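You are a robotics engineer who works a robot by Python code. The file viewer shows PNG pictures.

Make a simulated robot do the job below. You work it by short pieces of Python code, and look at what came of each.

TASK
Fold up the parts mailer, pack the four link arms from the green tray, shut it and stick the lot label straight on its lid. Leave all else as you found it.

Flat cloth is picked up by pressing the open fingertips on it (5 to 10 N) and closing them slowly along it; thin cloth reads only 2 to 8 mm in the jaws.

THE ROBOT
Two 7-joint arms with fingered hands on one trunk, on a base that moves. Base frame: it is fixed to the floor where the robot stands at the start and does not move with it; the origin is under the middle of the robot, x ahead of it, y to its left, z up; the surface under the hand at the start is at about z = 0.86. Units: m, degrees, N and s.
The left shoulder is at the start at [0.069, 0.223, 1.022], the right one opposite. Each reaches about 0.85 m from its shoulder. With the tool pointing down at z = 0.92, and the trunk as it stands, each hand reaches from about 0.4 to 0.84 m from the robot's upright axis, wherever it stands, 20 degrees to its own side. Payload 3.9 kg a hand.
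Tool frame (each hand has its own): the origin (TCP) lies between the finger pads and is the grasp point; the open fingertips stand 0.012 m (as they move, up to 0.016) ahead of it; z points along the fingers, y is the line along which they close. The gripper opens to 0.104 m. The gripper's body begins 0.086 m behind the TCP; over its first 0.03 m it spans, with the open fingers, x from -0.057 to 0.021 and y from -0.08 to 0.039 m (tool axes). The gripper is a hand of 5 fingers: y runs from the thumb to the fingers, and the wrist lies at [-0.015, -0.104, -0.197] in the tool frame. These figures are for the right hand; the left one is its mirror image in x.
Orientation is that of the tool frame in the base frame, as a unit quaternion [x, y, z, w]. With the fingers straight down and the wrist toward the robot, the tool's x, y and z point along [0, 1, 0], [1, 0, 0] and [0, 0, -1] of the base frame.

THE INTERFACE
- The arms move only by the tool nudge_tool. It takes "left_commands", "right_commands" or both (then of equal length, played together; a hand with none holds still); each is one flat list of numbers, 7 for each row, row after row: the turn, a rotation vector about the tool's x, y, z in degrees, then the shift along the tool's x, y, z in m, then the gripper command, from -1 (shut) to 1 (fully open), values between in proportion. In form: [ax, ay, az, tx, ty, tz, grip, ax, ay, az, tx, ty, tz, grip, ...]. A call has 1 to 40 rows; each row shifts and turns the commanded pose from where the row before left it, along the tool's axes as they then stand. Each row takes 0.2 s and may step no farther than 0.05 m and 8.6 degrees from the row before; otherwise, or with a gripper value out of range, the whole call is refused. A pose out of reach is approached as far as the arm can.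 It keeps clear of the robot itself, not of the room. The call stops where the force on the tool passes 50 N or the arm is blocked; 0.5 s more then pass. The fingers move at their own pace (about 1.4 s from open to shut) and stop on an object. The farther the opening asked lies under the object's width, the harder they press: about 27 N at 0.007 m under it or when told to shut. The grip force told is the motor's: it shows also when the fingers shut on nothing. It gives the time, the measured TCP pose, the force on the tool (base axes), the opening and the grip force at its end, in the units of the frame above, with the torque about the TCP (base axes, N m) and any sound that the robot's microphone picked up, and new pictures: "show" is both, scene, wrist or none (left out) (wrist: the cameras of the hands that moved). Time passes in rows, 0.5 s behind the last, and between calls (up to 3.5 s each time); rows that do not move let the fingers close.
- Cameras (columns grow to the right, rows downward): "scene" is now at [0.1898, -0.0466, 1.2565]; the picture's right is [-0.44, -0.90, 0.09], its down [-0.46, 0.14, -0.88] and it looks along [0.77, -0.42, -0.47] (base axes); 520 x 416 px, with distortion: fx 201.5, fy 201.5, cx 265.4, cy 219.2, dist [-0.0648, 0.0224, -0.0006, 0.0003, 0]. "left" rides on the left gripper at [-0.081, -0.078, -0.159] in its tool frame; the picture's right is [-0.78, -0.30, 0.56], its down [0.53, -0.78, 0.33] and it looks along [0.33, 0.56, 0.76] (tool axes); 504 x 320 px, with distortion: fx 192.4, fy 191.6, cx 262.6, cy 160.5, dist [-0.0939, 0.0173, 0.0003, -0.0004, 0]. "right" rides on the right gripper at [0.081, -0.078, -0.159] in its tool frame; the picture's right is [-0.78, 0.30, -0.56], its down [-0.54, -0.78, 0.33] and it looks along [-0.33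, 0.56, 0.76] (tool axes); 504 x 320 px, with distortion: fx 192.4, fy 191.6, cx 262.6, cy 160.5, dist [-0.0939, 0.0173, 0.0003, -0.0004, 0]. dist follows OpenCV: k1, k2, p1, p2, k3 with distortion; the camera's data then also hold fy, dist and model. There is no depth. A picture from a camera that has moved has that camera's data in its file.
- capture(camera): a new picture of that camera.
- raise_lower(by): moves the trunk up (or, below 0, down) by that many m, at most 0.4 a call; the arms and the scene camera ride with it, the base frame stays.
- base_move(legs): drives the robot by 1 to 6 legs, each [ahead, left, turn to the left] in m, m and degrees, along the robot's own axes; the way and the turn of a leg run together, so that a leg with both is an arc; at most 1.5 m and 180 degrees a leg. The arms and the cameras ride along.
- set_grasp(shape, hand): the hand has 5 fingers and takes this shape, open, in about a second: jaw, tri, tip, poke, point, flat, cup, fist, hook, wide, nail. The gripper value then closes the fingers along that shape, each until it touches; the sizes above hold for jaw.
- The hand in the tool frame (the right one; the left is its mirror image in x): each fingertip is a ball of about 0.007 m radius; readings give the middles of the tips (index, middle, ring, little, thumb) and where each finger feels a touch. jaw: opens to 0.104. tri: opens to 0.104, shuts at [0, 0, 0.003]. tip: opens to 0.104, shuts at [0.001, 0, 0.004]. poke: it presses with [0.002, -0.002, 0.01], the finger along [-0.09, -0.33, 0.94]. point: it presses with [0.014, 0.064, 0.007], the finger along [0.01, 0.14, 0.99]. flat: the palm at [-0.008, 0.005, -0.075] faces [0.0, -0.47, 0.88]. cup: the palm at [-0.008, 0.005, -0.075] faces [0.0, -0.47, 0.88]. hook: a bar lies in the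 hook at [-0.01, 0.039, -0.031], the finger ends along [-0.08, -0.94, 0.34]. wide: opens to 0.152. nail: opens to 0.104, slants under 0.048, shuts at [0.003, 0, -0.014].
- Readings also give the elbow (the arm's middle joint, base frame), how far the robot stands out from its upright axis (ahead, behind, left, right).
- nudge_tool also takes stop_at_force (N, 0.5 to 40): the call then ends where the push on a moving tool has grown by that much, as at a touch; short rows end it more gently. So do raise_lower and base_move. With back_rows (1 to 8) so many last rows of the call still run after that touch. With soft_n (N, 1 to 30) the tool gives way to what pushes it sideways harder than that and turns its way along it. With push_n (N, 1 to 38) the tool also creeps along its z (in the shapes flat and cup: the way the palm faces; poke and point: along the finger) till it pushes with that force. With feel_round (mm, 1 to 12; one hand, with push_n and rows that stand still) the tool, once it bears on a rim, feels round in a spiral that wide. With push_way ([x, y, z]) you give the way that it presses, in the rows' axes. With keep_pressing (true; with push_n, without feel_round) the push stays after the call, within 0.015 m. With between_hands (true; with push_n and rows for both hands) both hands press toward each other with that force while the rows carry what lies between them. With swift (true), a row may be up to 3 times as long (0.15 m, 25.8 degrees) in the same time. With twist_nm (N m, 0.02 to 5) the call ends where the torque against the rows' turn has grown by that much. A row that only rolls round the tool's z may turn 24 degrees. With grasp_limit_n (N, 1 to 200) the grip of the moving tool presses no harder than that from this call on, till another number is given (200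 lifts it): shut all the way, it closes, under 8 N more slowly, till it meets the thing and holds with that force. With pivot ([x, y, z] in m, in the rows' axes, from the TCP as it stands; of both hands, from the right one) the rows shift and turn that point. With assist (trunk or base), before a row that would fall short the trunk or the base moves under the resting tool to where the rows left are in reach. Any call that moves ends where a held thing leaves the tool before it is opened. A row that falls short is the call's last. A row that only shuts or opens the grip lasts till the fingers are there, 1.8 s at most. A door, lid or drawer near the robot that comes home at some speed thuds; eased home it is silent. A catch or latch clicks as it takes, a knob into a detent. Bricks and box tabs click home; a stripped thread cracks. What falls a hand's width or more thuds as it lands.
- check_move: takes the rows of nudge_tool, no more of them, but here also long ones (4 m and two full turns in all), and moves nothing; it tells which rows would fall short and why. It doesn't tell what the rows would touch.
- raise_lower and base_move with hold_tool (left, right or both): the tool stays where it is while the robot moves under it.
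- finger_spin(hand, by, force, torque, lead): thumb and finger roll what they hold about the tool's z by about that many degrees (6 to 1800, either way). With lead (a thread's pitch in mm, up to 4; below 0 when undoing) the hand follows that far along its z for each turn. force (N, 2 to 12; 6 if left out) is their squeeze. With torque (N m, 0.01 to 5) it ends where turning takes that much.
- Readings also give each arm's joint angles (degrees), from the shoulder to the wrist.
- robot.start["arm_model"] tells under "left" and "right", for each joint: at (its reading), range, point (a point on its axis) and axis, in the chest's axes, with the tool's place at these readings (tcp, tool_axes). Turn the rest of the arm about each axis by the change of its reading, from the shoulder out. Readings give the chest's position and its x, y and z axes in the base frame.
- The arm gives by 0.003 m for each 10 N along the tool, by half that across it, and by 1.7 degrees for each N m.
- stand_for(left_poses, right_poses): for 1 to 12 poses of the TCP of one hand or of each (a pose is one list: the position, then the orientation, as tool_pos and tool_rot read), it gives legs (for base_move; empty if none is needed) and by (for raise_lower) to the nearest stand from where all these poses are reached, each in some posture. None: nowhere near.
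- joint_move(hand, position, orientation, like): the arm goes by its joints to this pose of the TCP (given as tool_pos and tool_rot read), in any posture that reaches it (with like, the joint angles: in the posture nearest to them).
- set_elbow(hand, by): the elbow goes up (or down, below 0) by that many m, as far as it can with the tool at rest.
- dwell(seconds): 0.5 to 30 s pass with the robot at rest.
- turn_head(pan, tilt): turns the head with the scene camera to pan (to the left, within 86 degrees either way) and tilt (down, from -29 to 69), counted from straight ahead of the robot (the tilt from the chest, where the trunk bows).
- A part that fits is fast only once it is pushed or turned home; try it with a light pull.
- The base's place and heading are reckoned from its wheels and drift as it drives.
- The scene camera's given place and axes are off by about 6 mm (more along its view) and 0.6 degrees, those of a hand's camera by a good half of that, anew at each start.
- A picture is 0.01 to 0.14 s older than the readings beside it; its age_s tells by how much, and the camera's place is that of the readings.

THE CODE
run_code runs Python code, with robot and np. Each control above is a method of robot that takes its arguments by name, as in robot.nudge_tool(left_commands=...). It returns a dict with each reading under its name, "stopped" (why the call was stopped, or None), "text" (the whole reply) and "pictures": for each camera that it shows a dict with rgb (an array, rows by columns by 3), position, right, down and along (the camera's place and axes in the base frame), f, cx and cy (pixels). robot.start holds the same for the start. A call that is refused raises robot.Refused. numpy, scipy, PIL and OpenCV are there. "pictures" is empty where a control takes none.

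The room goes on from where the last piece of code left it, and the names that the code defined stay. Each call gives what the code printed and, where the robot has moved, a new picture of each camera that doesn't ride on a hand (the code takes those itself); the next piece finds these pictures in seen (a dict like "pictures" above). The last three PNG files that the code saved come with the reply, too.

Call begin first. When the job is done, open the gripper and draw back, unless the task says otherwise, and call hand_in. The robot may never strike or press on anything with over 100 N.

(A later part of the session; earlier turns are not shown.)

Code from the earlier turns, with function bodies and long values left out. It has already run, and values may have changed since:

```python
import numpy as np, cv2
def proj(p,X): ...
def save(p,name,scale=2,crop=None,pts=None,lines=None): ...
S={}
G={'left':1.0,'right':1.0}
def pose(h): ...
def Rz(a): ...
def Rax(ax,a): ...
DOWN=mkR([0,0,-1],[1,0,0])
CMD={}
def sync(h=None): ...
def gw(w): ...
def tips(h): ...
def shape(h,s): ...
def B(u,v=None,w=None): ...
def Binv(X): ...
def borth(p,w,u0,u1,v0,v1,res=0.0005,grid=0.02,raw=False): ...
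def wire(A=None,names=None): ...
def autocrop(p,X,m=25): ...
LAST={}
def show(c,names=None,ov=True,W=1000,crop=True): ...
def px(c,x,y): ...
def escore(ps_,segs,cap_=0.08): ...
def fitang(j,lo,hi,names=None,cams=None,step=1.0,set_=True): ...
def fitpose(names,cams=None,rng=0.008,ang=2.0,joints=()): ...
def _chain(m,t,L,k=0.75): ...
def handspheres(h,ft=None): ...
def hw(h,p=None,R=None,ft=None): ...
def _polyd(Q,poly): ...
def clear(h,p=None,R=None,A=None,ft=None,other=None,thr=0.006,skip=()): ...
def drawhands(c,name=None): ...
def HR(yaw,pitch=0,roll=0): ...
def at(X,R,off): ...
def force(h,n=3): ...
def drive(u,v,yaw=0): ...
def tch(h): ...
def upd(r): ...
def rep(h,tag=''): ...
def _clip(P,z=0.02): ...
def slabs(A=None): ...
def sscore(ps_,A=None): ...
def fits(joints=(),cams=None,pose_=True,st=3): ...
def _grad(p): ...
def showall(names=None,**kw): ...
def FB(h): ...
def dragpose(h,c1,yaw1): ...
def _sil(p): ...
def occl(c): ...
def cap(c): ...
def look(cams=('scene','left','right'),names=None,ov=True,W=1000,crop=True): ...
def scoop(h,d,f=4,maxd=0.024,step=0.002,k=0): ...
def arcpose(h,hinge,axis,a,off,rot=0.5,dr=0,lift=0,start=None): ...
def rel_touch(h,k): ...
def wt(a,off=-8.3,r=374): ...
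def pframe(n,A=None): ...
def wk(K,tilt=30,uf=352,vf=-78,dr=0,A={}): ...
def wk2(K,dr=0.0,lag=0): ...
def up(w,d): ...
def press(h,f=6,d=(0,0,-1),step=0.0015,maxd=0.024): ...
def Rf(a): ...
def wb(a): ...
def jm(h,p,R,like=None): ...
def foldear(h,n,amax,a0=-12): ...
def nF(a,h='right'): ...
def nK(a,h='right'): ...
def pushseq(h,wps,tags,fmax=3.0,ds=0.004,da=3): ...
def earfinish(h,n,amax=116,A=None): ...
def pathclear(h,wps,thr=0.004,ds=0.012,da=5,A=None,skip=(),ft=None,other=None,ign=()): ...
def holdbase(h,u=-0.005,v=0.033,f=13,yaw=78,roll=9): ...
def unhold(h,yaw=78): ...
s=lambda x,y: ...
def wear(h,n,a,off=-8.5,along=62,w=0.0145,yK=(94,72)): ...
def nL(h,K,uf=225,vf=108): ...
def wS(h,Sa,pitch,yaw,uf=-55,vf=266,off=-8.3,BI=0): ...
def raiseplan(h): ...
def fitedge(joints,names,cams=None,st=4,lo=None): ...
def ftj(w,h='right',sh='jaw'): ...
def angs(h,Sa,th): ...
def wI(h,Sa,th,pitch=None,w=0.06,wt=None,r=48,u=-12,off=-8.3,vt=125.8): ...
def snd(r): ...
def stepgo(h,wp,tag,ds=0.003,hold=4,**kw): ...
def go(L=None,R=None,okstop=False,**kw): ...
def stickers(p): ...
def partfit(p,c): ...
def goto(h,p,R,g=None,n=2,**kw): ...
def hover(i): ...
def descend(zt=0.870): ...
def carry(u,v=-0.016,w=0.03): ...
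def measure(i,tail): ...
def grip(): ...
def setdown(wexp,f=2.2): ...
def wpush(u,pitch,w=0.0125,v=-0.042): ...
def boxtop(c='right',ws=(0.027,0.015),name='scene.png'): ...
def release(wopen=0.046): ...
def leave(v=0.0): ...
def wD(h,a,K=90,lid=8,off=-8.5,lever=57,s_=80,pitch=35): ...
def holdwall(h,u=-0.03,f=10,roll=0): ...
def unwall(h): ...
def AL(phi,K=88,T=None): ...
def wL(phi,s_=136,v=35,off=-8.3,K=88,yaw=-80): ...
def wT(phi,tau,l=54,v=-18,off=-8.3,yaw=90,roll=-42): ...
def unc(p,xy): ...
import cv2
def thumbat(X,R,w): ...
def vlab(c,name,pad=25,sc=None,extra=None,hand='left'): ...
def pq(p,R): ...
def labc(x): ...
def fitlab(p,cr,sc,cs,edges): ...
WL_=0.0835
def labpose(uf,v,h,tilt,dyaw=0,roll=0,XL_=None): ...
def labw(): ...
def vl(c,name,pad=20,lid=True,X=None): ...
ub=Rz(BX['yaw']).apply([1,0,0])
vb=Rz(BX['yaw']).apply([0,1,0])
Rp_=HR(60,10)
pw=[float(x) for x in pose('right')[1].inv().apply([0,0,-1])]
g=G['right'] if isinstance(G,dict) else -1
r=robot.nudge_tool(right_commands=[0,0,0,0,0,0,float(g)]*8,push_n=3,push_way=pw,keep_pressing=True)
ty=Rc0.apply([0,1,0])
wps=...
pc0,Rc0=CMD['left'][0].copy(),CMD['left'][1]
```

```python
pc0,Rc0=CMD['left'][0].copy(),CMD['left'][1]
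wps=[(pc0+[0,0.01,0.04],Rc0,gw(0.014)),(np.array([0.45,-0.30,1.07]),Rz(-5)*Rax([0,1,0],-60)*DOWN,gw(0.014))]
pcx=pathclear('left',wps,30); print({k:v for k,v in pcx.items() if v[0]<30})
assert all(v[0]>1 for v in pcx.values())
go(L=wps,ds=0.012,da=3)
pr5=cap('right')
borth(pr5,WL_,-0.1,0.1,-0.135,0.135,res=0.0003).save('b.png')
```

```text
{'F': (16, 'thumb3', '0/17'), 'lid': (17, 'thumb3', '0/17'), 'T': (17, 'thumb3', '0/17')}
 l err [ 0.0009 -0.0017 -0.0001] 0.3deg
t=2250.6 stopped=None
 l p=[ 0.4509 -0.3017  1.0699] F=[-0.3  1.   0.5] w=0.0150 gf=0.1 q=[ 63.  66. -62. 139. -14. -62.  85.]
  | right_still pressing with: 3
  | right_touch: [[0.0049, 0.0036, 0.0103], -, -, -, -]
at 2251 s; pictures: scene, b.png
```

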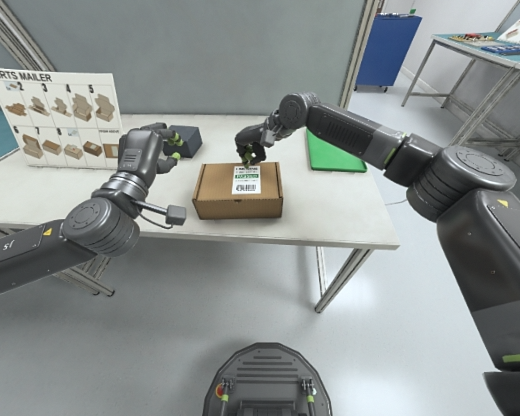

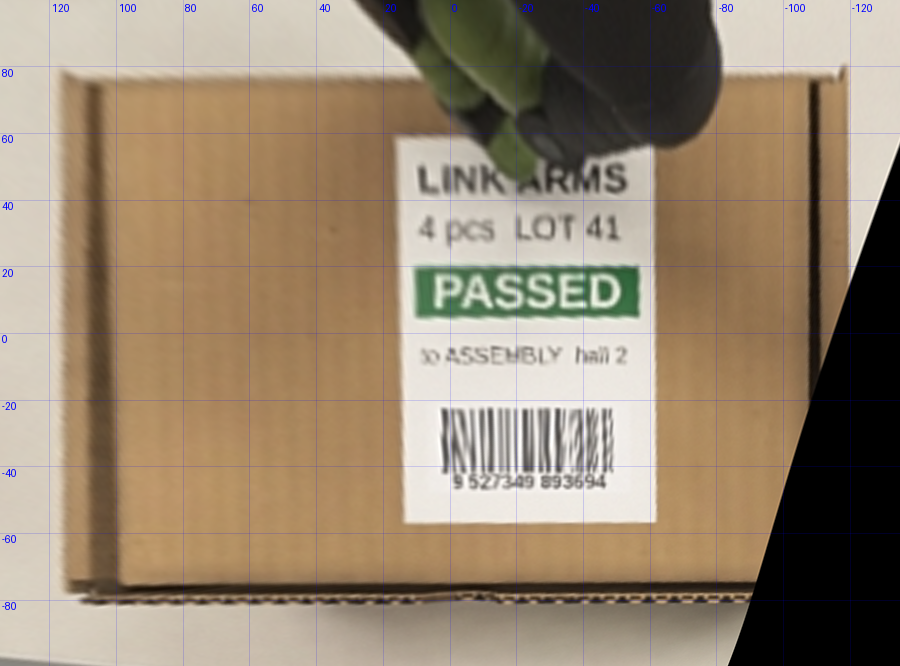

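```python
sync()
def dab(u,v,f=8,R=None):
    R=Rp_ if R is None else R
    p_,_=pose('right')
    up_=np.array([p_[0],p_[1],max(p_[2],B(0,0,0.105)[2])])
    go(R=[(up_,R)],ds=0.006,quiet=True,okstop=True)
    assert Binv(pose('right')[0])[2]>0.099
    go(R=[(B(u,v,0.105),R),(B(u,v,0.098),R)],ds=0.012,quiet=True)
    go(R=[(B(u,v,0.084),R)],ds=0.002,quiet=True,stop_at_force=3)
    pw=[float(x) for x in pose('right')[1].inv().apply([0,0,-1])]
    r=robot.nudge_tool(right_commands=[0,0,0,0,0,0,1.0]*8,push_n=f,push_way=pw); upd(r); sync()
    print(np.round(Binv(np.array(tips('right'))[0])*1000,1),r['stopped'],S['right_contact_force'],S.get('right_mean force'),snd(r))
pw=[float(x) for x in pose('right')[1].inv().apply([0,0,-1])]
r=robot.nudge_tool(right_commands=[0,0,0,0,0,0,1.0]*8,push_n=8,push_way=pw); upd(r); sync()
print(np.round(Binv(np.array(tips('right'))[0])*1000,1),r['stopped'],S['right_contact_force'],S.get('right_mean force'),snd(r))
for u in (0.022,0.0,-0.022,-0.046):
    dab(u,-0.023)
pr5=cap('right')
save(pr5,'a.png',2)
```

```text
[ 47.5 -19.6  89.4] None [-1.7, -2.4, 7.8] [-1.08, -1.89, 7.41] []
 r err [ 0.0019 -0.0007 -0.0052] 0.1deg
 r err [ 0.0025  0.0016 -0.0034] 0.1deg
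 r err [ 0.0014 -0.0006  0.0089] 0.1deg
t=2256.1 stopped=stopped in row 3 (right hand): the force on the tool changed by as much as was asked; the commanded pose now lies on the row's line, as far along as the tool got
 r p=[ 0.5276 -0.4457  0.9534] F=[-0.9 -1.2  1.2] w=0.0003 gf=0.0 q=[ 94.  18. -84.  74.  93. -48.  -8.]
  | right_touch: [[0.0055, 0.0061, 0.0126], -, -, -, -]
[ 23.1 -19.2  91. ] None [0.6, -0.2, 8.5] [1.66, 0.75, 6.72] []
 r err [-0.0003  0.0005 -0.0061] 0.3deg
Traceback (most recent call last):
  File "code222", line 17, in <module>
    dab(u,-0.023)
    ~~~^^^^^^^^^^
  File "code222", line 7, in dab
    assert Binv(pose('right')[0])[2]>0.099
           ^^^^^^^^^^^^^^^^^^^^^^^^^^^^^^^
AssertionError
at 2259 s; pictures: scene
```

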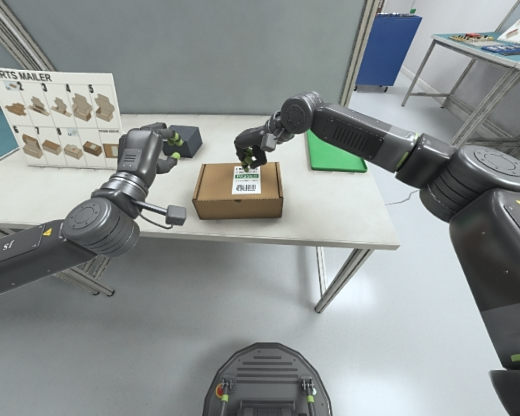

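```python
def lift_(h=0.106):
    for _ in range(3):
        sync(); p_,R_=pose('right'); d=h-Binv(p_)[2]
        if d<0.002: break
        r=robot.nudge_tool(right_commands=([0,0,0]+[float(x) for x in R_.inv().apply([0,0,(d+0.002)/3])]+[1.0])*3); upd(r)
    sync(); assert Binv(pose('right')[0])[2]>0.101 and not S.get('right_touch')
def dab(u,v,f=8,R=None):
    R=Rp_ if R is None else R
    lift_()
    import io,contextlib
    with contextlib.redirect_stdout(io.StringIO()):
        go(R=[(B(u,v,0.107),R),(B(u,v,0.099),R)],ds=0.012,quiet=True)
        go(R=[(B(u,v,0.084),R)],ds=0.002,quiet=True,stop_at_force=3)
    pw=[float(x) for x in pose('right')[1].inv().apply([0,0,-1])]
    r=robot.nudge_tool(right_commands=[0,0,0,0,0,0,1.0]*9,push_n=f,push_way=pw); upd(r); sync()
    print(np.round(Binv(np.array(tips('right'))[0])*1000,1),r['stopped'],S['right_contact_force'],S.get('right_mean force'),snd(r))
for u in (0.0,-0.022,-0.046):
    dab(u,-0.025)
lift_(0.13)
pr5=cap('right')
borth(pr5,WL_,-0.1,0.1,-0.135,0.135,res=0.0003).save('b.png')
```

```text
[ -1.7 -22.2  89.1] None [0.0, -1.7, 7.6] [-0.32, -0.7, 7.19] []
[-25.2 -21.4  88.6] None [-0.7, -1.8, 8.9] [-0.16, -0.89, 7.28] []
[-46.2 -23.7  85.5] None [0.0, -0.8, 8.0] [-0.48, -0.56, 7.12] []
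at 2282 s; pictures: scene, b.png
```

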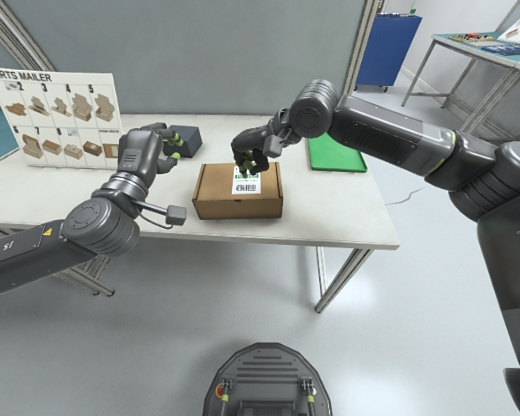

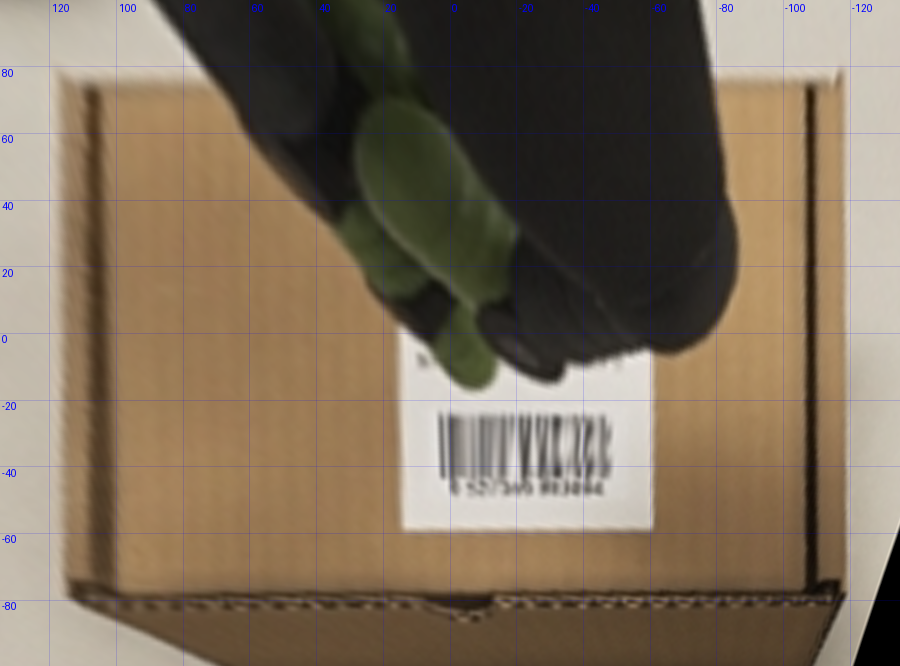

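```python
for u,v in [(-0.046,0.001),(-0.022,0.001),(0.0,0.001),(0.024,0.001),(0.047,0.001),(0.047,-0.051),(0.024,-0.051),(0.0,-0.051),(-0.022,-0.051),(-0.046,-0.051)]:
    dab(u,v)
lift_(0.14)
Rv3=HR(25,12); Pv3=B(-0.075,-0.03,0.33)-Rv3.apply([0.081,-0.078,-0.159])
pcx=pathclear('right',[(Pv3,Rv3)],60); print({k:v for k,v in pcx.items() if v[0]<70})
assert all(v[0]>20 for v in pcx.values())
go(R=[(Pv3,Rv3)],hold=3)
pr6=cap('right')
borth(pr6,WL_,-0.1,0.1,-0.135,0.135,res=0.0003).save('b.png')
```

```text
[-49.    0.2  86.8] None [-2.8, -0.9, 7.6] [-0.78, -0.91, 7.53] []
[-22.2   3.4  87.9] None [-0.9, -0.4, 9.8] [0.9, 0.2, 6.87] []
[-0.2  5.  88.9] None [0.3, -0.4, 8.4] [0.61, 0.08, 7.04] []
[21.2  1.5 88.5] None [-0.7, -1.0, 7.2] [0.05, -0.8, 7.48] []
[44.9  4.9 90.1] None [0.9, 1.6, 7.4] [0.5, 0.88, 6.88] []
[ 40.  -54.2  90.9] None [2.3, 0.3, 8.6] [0.96, 1.24, 5.89] []
[ 17.9 -55.7  90.3] None [0.5, 0.8, 4.8] [0.71, 0.5, 7.03] []
[ -1.3 -48.4  88.9] None [-0.5, -1.0, 7.7] [-0.3, -0.83, 7.1] []
[-23.3 -49.   88.2] None [-0.9, 0.7, 9.2] [-0.39, 0.34, 6.99] []
[-47.6 -49.3  86.1] None [-1.4, -1.6, 7.2] [0.69, -0.2, 7.1] []
{'F': (66, 'index3', '0/10'), 'lid': (54, 'index3', '0/10'), 'T': (63, 'index3', '0/10')}
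 r err [ 0.0007  0.0015 -0.0002] 0.4deg
t=2353.5 stopped=None
 r p=[ 0.5647 -0.4762  1.051 ] F=[ 0.14 -0.19  0.22] w=0.0003 gf=0.0 q=[ 98.  16. -74.  78.  61. -66.  37.]
at 2354 s; pictures: scene, b.png
```

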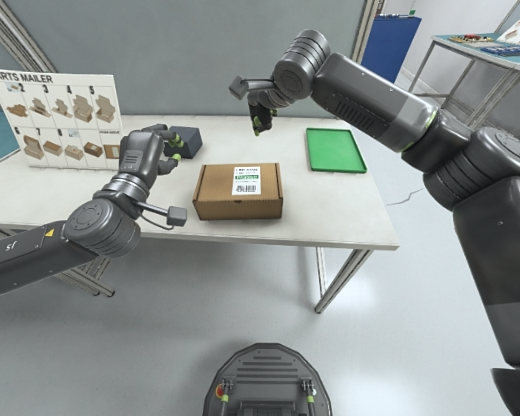

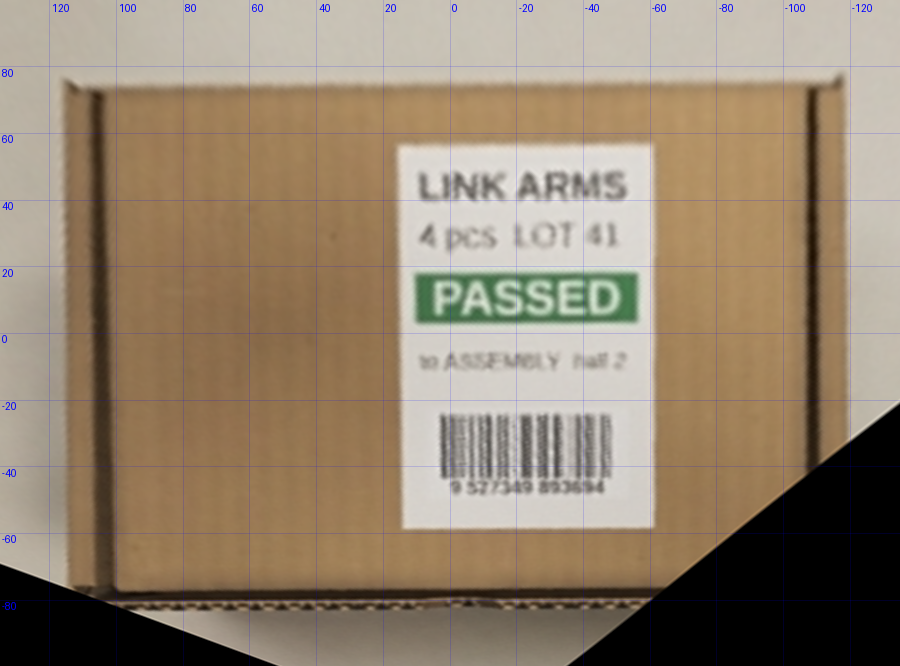

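```python
def labmeas(p):
    im=np.array(borth(p,WL_-0.001,-0.1,0.1,-0.135,0.135,res=0.0003,raw=True)).astype(float)
    bl=im[...,2]; 
    m=((im[...,2]/(im[...,0]+1))>0.8)&(im.sum(2)>400); m[:110]=0; m[570:]=0; m[:,:200]=0; m[:,760:]=0
    cs,_=cv2.findContours(m.astype(np.uint8),cv2.RETR_EXTERNAL,cv2.CHAIN_APPROX_NONE); c=max(cs,key=cv2.contourArea)
    (cx,cy),(a,b),an=cv2.minAreaRect(c)
    row=im[200:300].sum(2).mean(0); gl=80+np.argmin(row[80:130]); gr=790+np.argmin(row[790:835])
    print('label centre u,v',round(100-cy*.3,1),round(135-cx*.3,1),'size',round(a*.3,1),round(b*.3,1),'ang',round(an,2),'lid centre v',round(135-(gl+gr)/2*.3,1))
labmeas(pr6)
go(R=[(B(0.0,-0.025,0.125),Rp_)],quiet=True)
dab(0.0,-0.025,f=2)
R_=pose('right')[1]
stepv=[float(x) for x in R_.inv().apply(vb*0.001)]
pw=[float(x) for x in R_.inv().apply([0,0,-1])]
for k in range(2):
    r=robot.nudge_tool(right_commands=([0,0,0]+stepv+[1.0])*4+[0,0,0,0,0,0,1.0]*2,push_n=2,push_way=pw); upd(r); sync()
    print(np.round(Binv(np.array(tips('right'))[0])*1000,1),r['stopped'],S['right_contact_force'],S.get('right_mean force'),snd(r))
lift_(0.13)
go(R=[(Pv3,Rv3)],hold=3,quiet=True)
pr7=cap('right'); labmeas(pr7)
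borth(pr7,WL_,-0.1,0.1,-0.135,0.135,res=0.0003).save('b.png')
```

```text
label centre u,v -0.5 -22.9 size 115.6 77.0 ang 89.68 lid centre v -1.5
[  0.8 -21.7  88.1] None [0.4, -0.1, 3.0] [-0.46, -0.47, 2.11] []
[ -1.6 -18.9  88.7] None [0.4, 0.2, 1.3] [0.75, 0.07, 1.53] []
[ -2.3 -15.3  89. ] None [0.2, -0.7, 1.6] [0.48, -0.35, 1.38] []
label centre u,v 0.6 -22.8 size 116.8 77.7 ang 89.43 lid centre v -1.0
at 2366 s; pictures: scene, b.png
```

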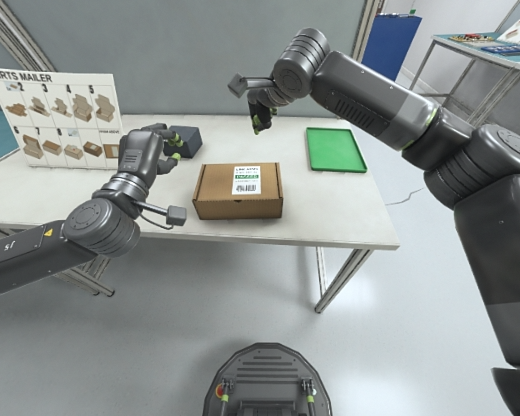

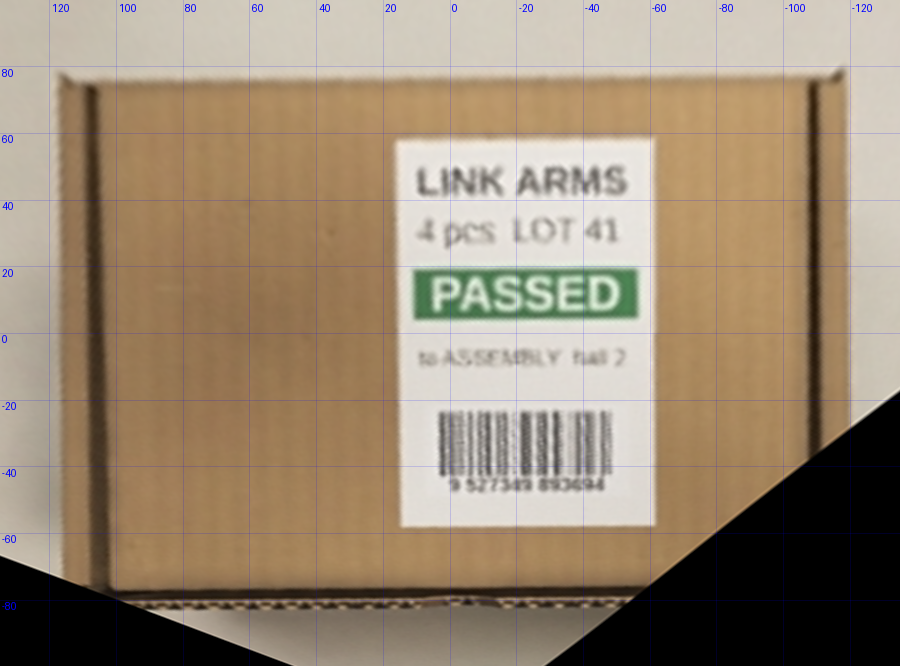

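```python
for roll in (-35,35):
    Rt=HR(60,15,roll); print(roll,np.round(Rt.apply([1,0,0]),2))
Rt=[HR(60,15,r_) for r_ in (-35,35) if HR(60,15,r_).apply([1,0,0])[2]<0][0]
wps=[(B(0.0,-0.025,0.15),Rt),(B(0.0,-0.025,0.107),Rt)]
pcx=pathclear('right',wps,40); print({k:v for k,v in pcx.items() if v[0]<40})
print(clear('right',B(0,-0.025,0.092),Rt,thr=0.02))
assert all(v[0]>5 for v in pcx.values())
go(R=wps,quiet=True)
dab(0.0,-0.025,f=2.5,R=Rt); print(S.get('right_touch'))
R_=pose('right')[1]
stepv=[float(x) for x in R_.inv().apply(vb*0.001)]
pw=[float(x) for x in R_.inv().apply([0,0,-1])]
for k in range(3):
    r=robot.nudge_tool(right_commands=([0,0,0]+stepv+[1.0])*3+[0,0,0,0,0,0,1.0]*3,push_n=2.5,push_way=pw); upd(r); sync()
    print(np.round(Binv(np.array(tips('right'))[0])*1000,1),r['stopped'],S['right_contact_force'],S.get('right_mean force'),snd(r))
lift_(0.14)
go(R=[(Pv3,Rv3)],hold=3,quiet=True)
pr8=cap('right'); labmeas(pr8)
borth(pr8,WL_,-0.1,0.1,-0.135,0.135,res=0.0003).save('b.png')
```

```text
-35 [-0.73  0.38 -0.57]
35 [-0.73  0.38  0.57]
{'lid': (12, 'index3', '13/14')}
{'lid': '-3 index3'}
 r err [0.0032 0.0031 0.0004] 0.2deg
[  0.9 -22.7  88.2] None [-0.1, -0.7, 3.2] [-0.54, -0.43, 2.49] []
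[[0.0044, 0.0074, 0.0117], None, None, None, None]
[  0.5 -23.8  88.3] None [0.1, -1.1, 1.6] [0.59, 0.27, 2.58] []
[ -2.4 -22.3  88. ] None [-0.4, -0.4, 1.6] [-0.39, -0.5, 2.45] []
[  1.2 -14.5  89. ] None [-0.3, 0.1, 2.7] [-0.05, -0.65, 1.96] []
label centre u,v 0.7 -23.4 size 116.3 77.4 ang 89.64 lid centre v -1.9
at 2382 s; pictures: scene, b.png
```

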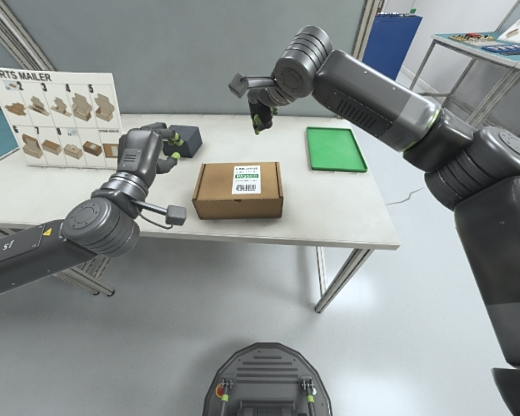

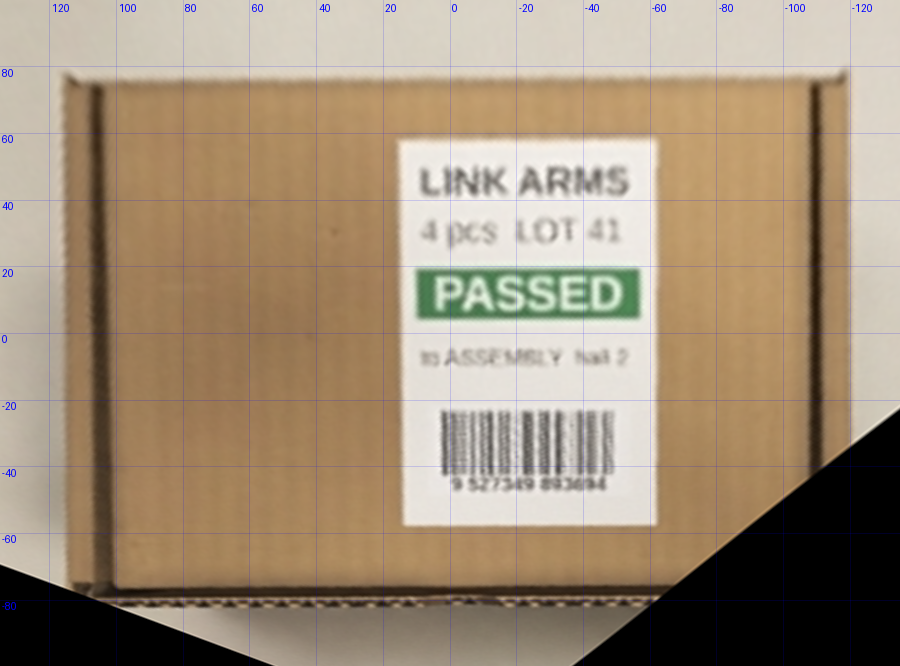

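```python
go(L=[(np.array([0.45,-0.15,1.08]),Rz(0)*Rax([0,1,0],-55)*DOWN,1.0)],quiet=True)
p_,R_=pose('right'); print(np.round(R_.inv().apply(np.array(tips('right'))-p_),4))
Rt=HR(15,52)
wps=[(B(-0.03,-0.025,0.19),HR(20,35)),(B(-0.043,-0.025,0.15),Rt),(B(-0.043,-0.025,0.107),Rt)]
pcx=pathclear('right',wps,40); print({k:v for k,v in pcx.items() if v[0]<60})
print(clear('right',B(-0.043,-0.025,0.092),Rt,thr=0.03))
X_=hw('right',B(-0.043,-0.025,0.092),Rt)
print(type(X_), len(X_))
try:
    for it in X_: print(it if not isinstance(it,np.ndarray) else it.shape)
except Exception as e: print(e)
```

```text
[[ 0.0031  0.      0.0032]
 [-0.0088 -0.0037 -0.0469]
 [-0.0258 -0.007  -0.0548]
 [-0.0377 -0.0077 -0.062 ]
 [ 0.0064 -0.0031 -0.0416]]
{'F': (17, 'thumb2', '15/16'), 'lid': (12, 'thumb2', '15/16'), 'T': (14, 'thumb2', '15/16'), 'BR': (59, 'little3', '15/16'), 'IR': (59, 'little3', '15/16'), 'DR': (57, 'little3', '15/16')}
{'F': '3 thumb2', 'lid': '-3 thumb2', 'T': '1 thumb2'}
<class 'tuple'> 3
(124, 3)
(124,)
['index1', 'index1', 'index1', 'index1', 'index1', 'index1', 'index1', 'index1', 'index2', 'index2', 'index2', 'index2', 'index2', 'index2', 'index3', 'index3', 'index3', 'index3', 'middle1', 'middle1', 'middle1', 'middle1', 'middle1', 'middle1', 'middle1', 'middle1', 'middle1', 'middle2', 'middle2', 'middle2', 'middle2', 'middle2', 'middle2', 'middle3', 'middle3', 'middle3', 'middle3', 'middle3', 'ring1', 'ring1', 'ring1', 'ring1', 'ring1', 'ring1', 'ring1', 'ring1', 'ring2', 'ring2', 'ring2', 'ring2', 'ring2', 'ring2', 'ring3', 'ring3', 'ring3', 'ring3', 'little1', 'little1', 'little1', 'little1', 'little1', 'little1', 'little1', 'little2', 'little2', 'little2', 'little2', 'little2', 'little3', 'little3', 'little3', 'little3', 'thumb1', 'thumb1', 'thumb1', 'thumb1', 'thumb1',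 'thumb1', 'thumb2', 'thumb2', 'thumb2', 'thumb2', 'thumb2', 'thumb2', 'thumb3', 'thumb3', 'thumb3', 'thumb3', 'thumb3', 'thumb3', 'palm', 'palm', 'palm', 'palm', 'palm', 'palm', 'palm', 'palm', 'palm', 'palm', 'palm', 'palm', 'palm', 'palm', 'palm', 'palm', 'palm', 'palm', 'palm', 'palm', 'palm', 'wrist', 'wrist', 'wrist', 'wrist', 'cam', 'cam', 'cam', 'cam', 'cam', 'cam', 'cam', 'cam', 'cam']
at 2384 s; pictures: scene
```

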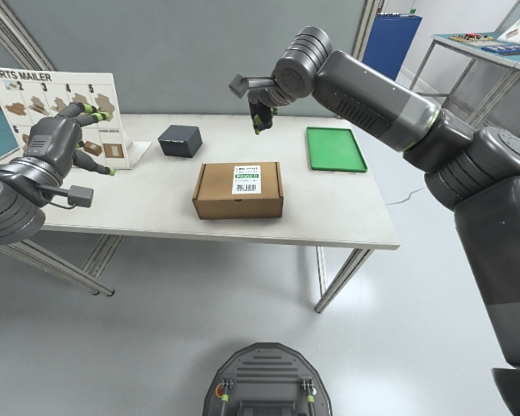

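```python
Rt=HR(20,36)
print(clear('right',B(-0.02,-0.025,0.092),Rt,thr=0.03))
wps=[(B(-0.02,-0.025,0.15),Rt),(B(-0.02,-0.025,0.107),Rt)]
pcx=pathclear('right',wps,40); print({k:v for k,v in pcx.items() if v[0]<40})
assert all(v[0]>5 for v in pcx.values())
go(R=wps,quiet=True)
dab(-0.02,-0.025,f=2.5,R=Rt); print(S.get('right_touch'))
R_=pose('right')[1]
stepv=[float(x) for x in R_.inv().apply(vb*0.001)]
pw=[float(x) for x in R_.inv().apply([0,0,-1])]
for k in range(4):
    r=robot.nudge_tool(right_commands=([0,0,0]+stepv+[1.0])*3+[0,0,0,0,0,0,1.0]*3,push_n=2.5,push_way=pw); upd(r); sync()
    print(np.round(Binv(np.array(tips('right'))[0])*1000,1),r['stopped'],S['right_contact_force'],S.get('right_mean force'),S.get('right_touch'),snd(r))
lift_(0.14)
go(R=[(Pv3,Rv3)],hold=3,quiet=True)
pr9=cap('right'); labmeas(pr9)
borth(pr9,WL_,-0.1,0.1,-0.135,0.135,res=0.0003).save('b.png')
```

```text
{'F': '25 thumb2', 'lid': '-2 index3', 'T': '21 thumb2'}
{'F': (36, 'thumb2', '11/12'), 'lid': (13, 'index3', '11/12'), 'T': (32, 'thumb2', '11/12')}
[-18.  -20.2  86.5] None [0.5, 0.0, 2.1] [0.36, 0.28, 2.65] []
[[0.0025, -0.0019, 0.0085], None, None, None, None]
[-18.2 -19.1  86.2] None [-0.2, -1.0, 2.0] [0.01, -1.15, 2.7] [[0.0019, -0.0035, 0.0066], None, None, None, None] []
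[-25.  -15.9  85.2] None [-0.7, 0.3, 3.2] [1.14, -0.35, 3.75] [[0.0049, -0.006, 0.0068], None, None, None, None] []
[-27.3 -12.4  87.2] None [0.6, -1.3, 2.2] [0.17, -0.67, 2.48] [[0.0049, -0.0064, 0.0064], None, None, None, None] []
[-26.  -10.2  85.8] None [-0.5, -1.0, 3.6] [0.4, -0.81, 2.85] [[0.0055, -0.0077, 0.0068], None, None, None, None] []
label centre u,v 0.2 -21.9 size 116.1 77.4 ang 90.0 lid centre v -0.6
at 2406 s; pictures: scene, b.png
```

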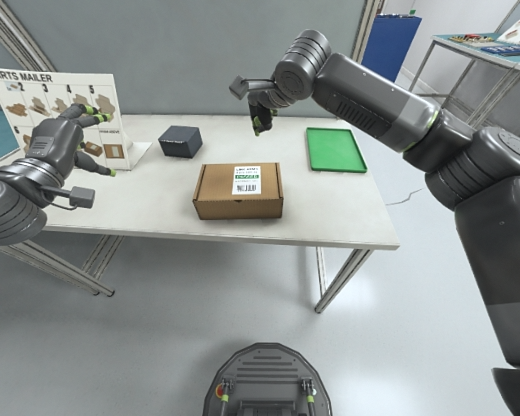

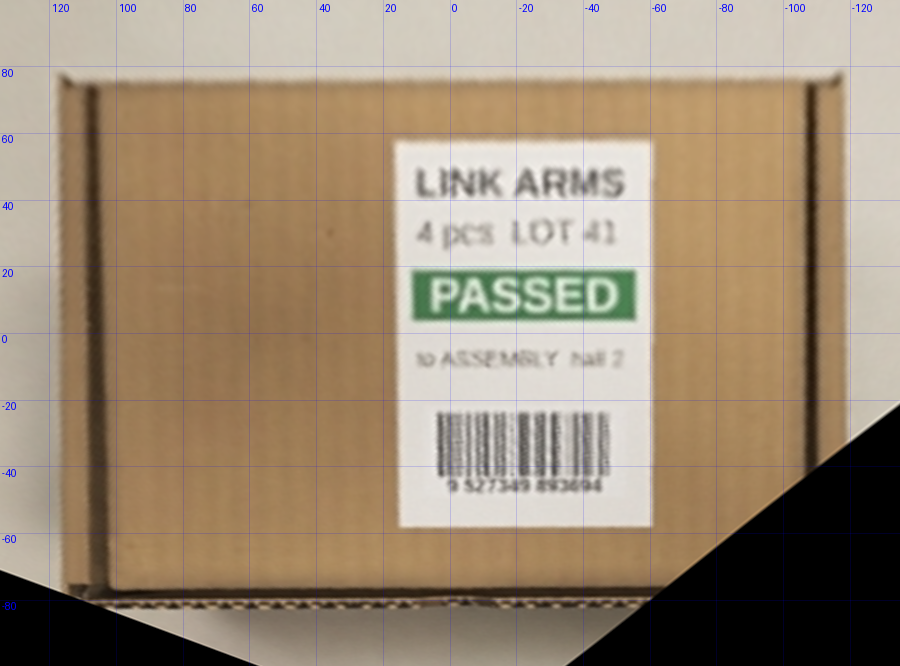

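```python
Rt=HR(80,12)
wps=[(B(0.0,-0.076,0.15),Rt),(B(0.0,-0.076,0.107),Rt)]
pcx=pathclear('right',wps,40); print({k:v for k,v in pcx.items() if v[0]<40})
assert all(v[0]>5 for v in pcx.values())
go(R=wps,quiet=True)
dab(0.0,-0.076,f=2.0,R=Rt)
def tp_():
    p_,R_=pose('right'); t=S.get('right_touch')
    return None if not t or t[0] is None else np.round(Binv(p_+R_.apply(t[0]))*1000,1)
print(tp_())
R_=pose('right')[1]
stepv=[float(x) for x in R_.inv().apply(vb*0.001)]
for k in range(10):
    r=robot.nudge_tool(right_commands=([0,0,0]+stepv+[1.0])*2+[0,0,0,0,0,0,1.0]*4); upd(r); sync()
    print(np.round(Binv(np.array(tips('right'))[0])*1000,1),r['stopped'],S.get('right_mean force'),tp_(),snd(r))
    if abs(S['right_mean force'][1])>2.2 or Binv(np.array(tips('right'))[0])[1]>-0.058: break
pz=cap('right'); save(pz,'a.png',2)
lift_(0.14)
go(R=[(Pv3,Rv3)],hold=3,quiet=True)
pr9=cap('right'); labmeas(pr9)
borth(pr9,WL_,-0.1,0.1,-0.135,0.135,res=0.0003).save('b.png')
```

```text
{'lid': (13, 'index3', '14/15'), 'SR': (35, 'thumb2', '14/15'), 'BR': (31, 'thumb2', '14/15'), 'IR': (31, 'thumb2', '14/15'), 'DR': (28, 'index3', '14/15')}
[ -3.1 -78.6  88.4] None [0.1, -0.6, 1.4] [0.01, 0.11, 1.54] []
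[ -3.6 -74.1  81.5]
[ -0.8 -71.5  88.8] None [-0.32, -1.29, 3.94] [ -1.8 -67.1  81.7] []
[ -3.3 -76.   87.8] None [0.5, 0.85, 1.87] [ -5.3 -70.6  81.1] []
[ -1.5 -66.9  89.4] None [-0.05, -1.38, 2.88] [ -4.4 -61.5  82. ] []
[ -0.9 -66.2  89.5] None [0.23, -0.6, 3.48] [ -3.5 -60.7  82.3] []
[ -0.1 -65.1  86.5] None [0.33, -0.48, 2.18] [ -2.2 -58.9  80.8] []
[ -1.6 -61.   87.1] None [0.21, -1.14, 2.97] [ -3.6 -56.4  79.4] []
[ -3.1 -62.4  89.2] None [-0.42, -0.2, 0.53] [ -3.9 -56.   82.1] []
[ -2.  -59.2  87.9] None [0.18, -1.15, 2.35] [ -4.4 -54.4  80.2] []
[ -1.7 -57.6  88. ] None [0.32, -1.63, 0.98] [ -4.3 -53.5  80.3] []
label centre u,v 1.8 -18.1 size 116.1 77.1 ang 90.0 lid centre v 3.2
at 2440 s; pictures: scene, a.png, b.png
```

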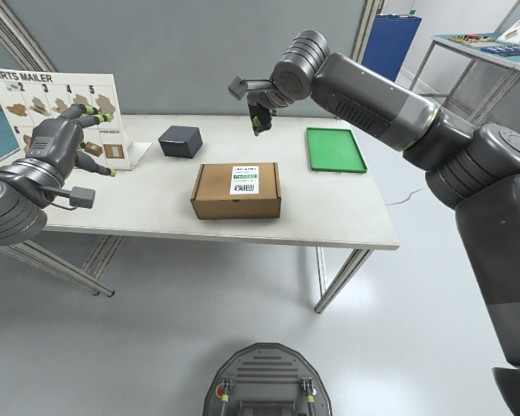

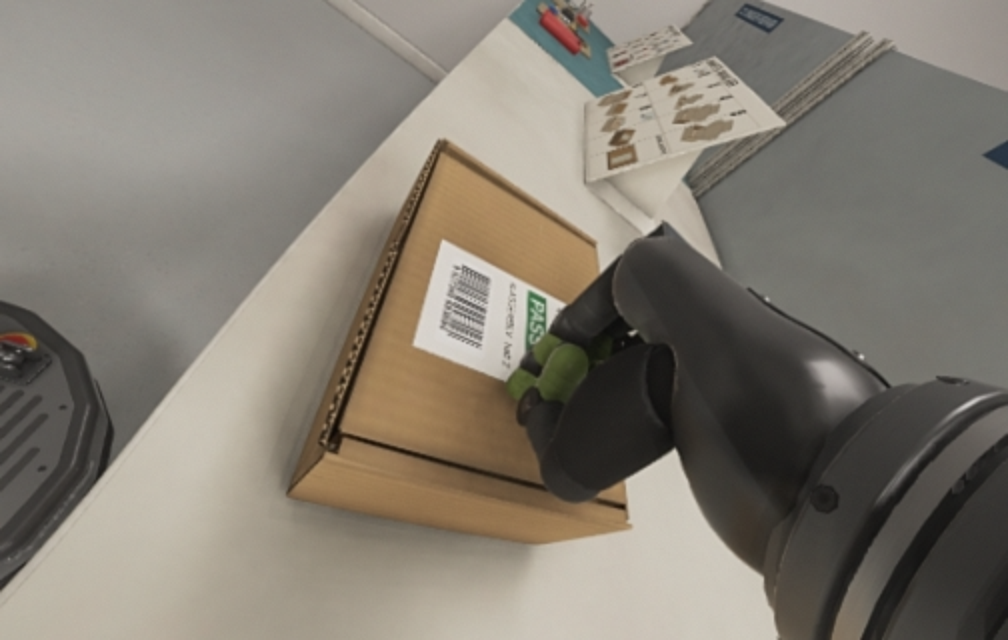

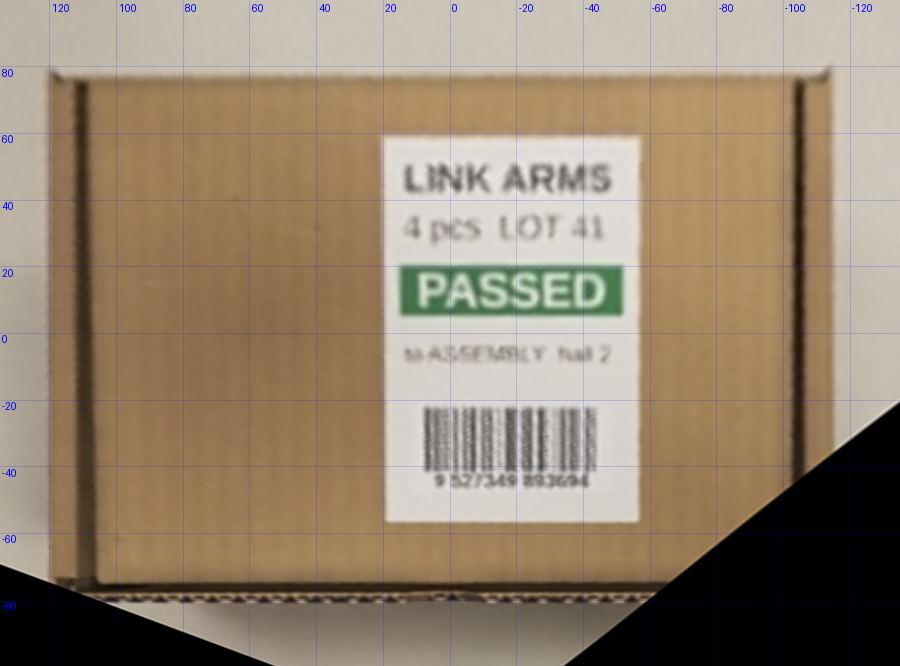

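```python
wps=[(B(-0.03,-0.22,0.22),HR(45,25))]
pcx=pathclear('right',wps,40); print({k:v for k,v in pcx.items() if v[0]<60})
go(R=wps,quiet=True)
shape('right','jaw')
Rq=Rz(-35)*Rax([0,1,0],-66)*DOWN
Pq=np.array([0.47,-0.215,0.985])
wps=[(Pq+[0,0,0.05],Rq,gw(0.03)),(Pq,Rq,gw(0.03))]
pcx=pathclear('left',wps,40); print({k:v for k,v in pcx.items() if v[0]<70})
assert all(v[0]>20 for v in pcx.values())
go(L=wps,quiet=True); print(S['left_elbow'])
upd(robot.dwell(seconds=10))
look(ov=False); fits((),pose_=True)
def boxcrop(c,name,pad=10):
    p=LAST[c]
    X=np.array([B(a,b,w) for a in(-.08,.08) for b in(-.118,.118) for w in(0,.085)]); uv=proj(p,X)
    Hh,Ww=p['rgb'].shape[:2]
    cr=(max(0,int(uv[:,0].min()-pad)),max(0,int(uv[:,1].min()-pad)),min(Ww,int(uv[:,0].max()+pad)),min(Hh,int(uv[:,1].max()+pad)))
    save(p,name,max(1,int(min(1000/(cr[2]-cr[0]),800/(cr[3]-cr[1])))),cr)
boxcrop('left','a.png'); boxcrop('right','b.png'); boxcrop('scene','c.png')
```

```text
{}
{'table': (63, 'thumb3', '12/13')}
[0.014, -0.0823, 0.8627]
 sfit [ 0.5038 -0.4185  0.8605] 2.77 moved (array([0.7, 4.6]), np.float64(0.27)) {}
at 2463 s; pictures: scene, a.png, b.png, c.png
```

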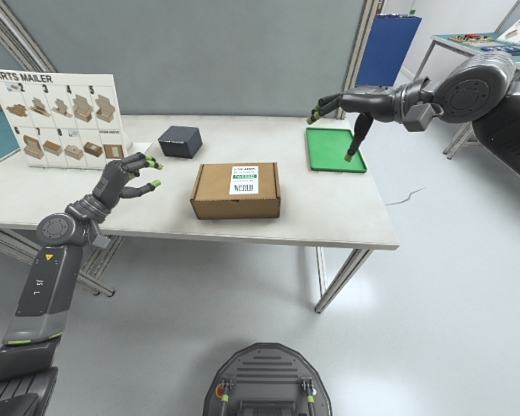

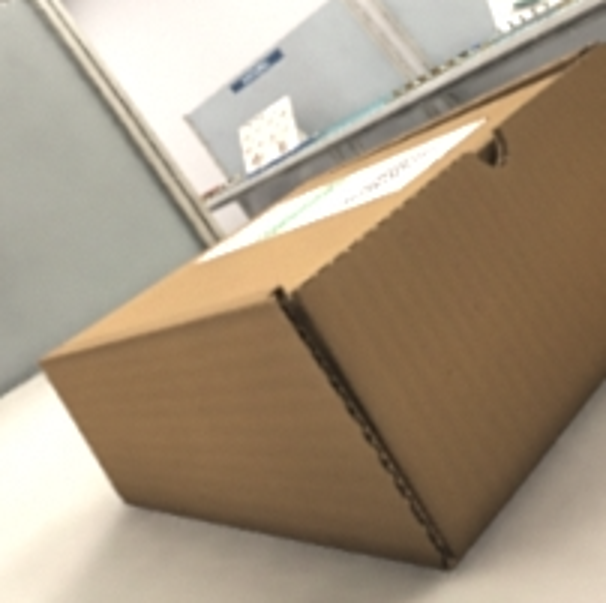

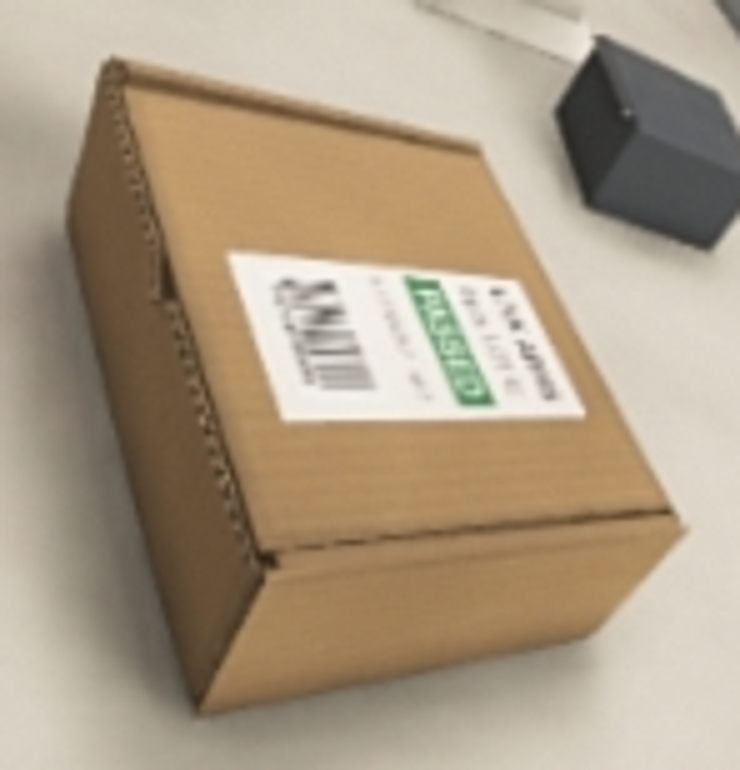

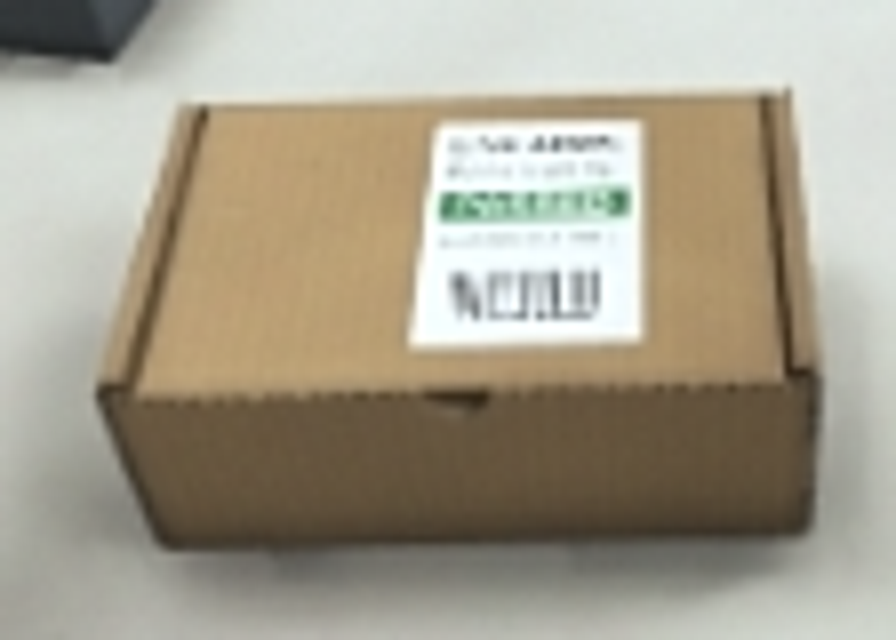

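```python
wps=[(Pq+[0,0.02,0.07],Rq,gw(0.03)),(np.array([0.45,-0.13,1.08]),Rz(-5)*Rax([0,1,0],-50)*DOWN,1.0)]
pcx=pathclear('left',wps,40); assert all(v[0]>20 for v in pcx.values())
go(L=wps,quiet=True); shape('left','jaw')
wps=[(np.array([0.43,-0.74,1.08]),HR(15,35),1.0)]
pcx=pathclear('right',wps,40); assert all(v[0]>20 for v in pcx.values())
go(R=wps,quiet=True)
r=robot.dwell(seconds=15); upd(r); print(snd(r),S['left_gripper_width'],S['right_gripper_width'],S.get('left_touch'),S.get('right_touch'))
upd(robot.turn_head(pan=5,tilt=38))
p=cap('scene'); save(p,'a.png',3,(40,80,440,280))
```

```text
[] 0.1037 0.0963 None None
at 2489 s; pictures: scene, a.png
```

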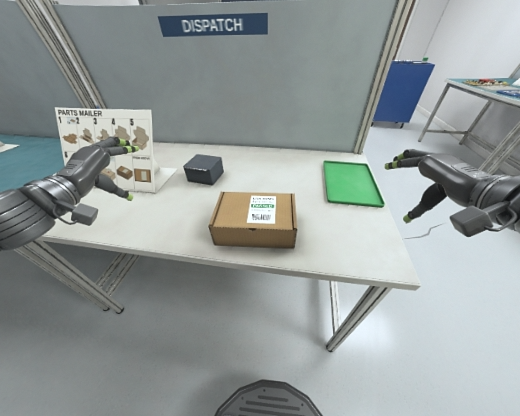

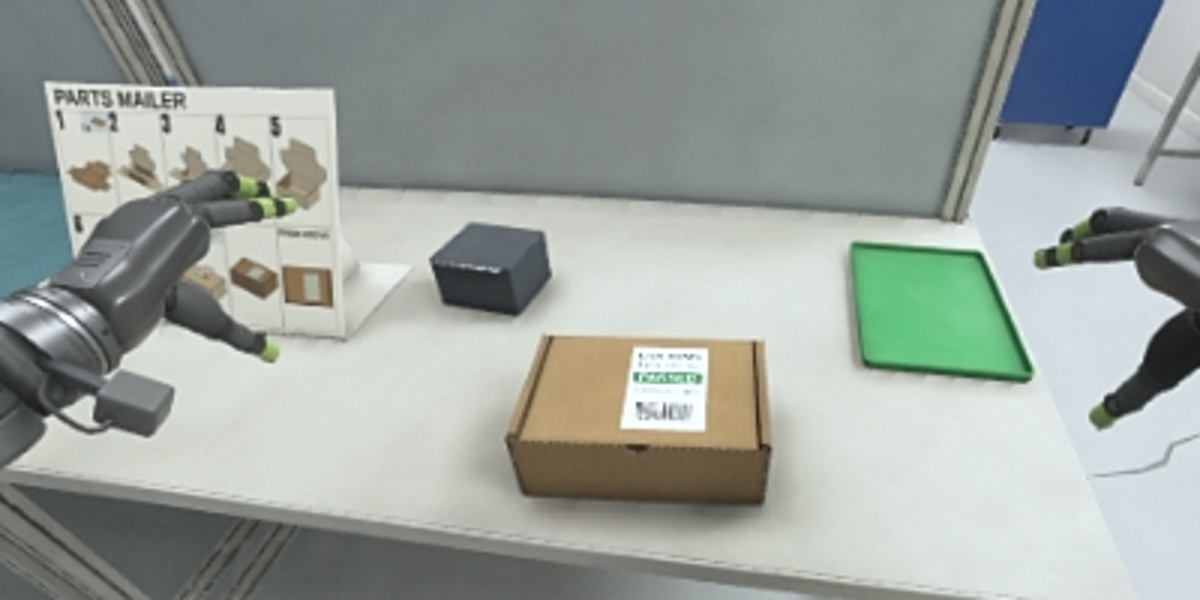

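Request:
hand_in()

```text
Handed in.
```

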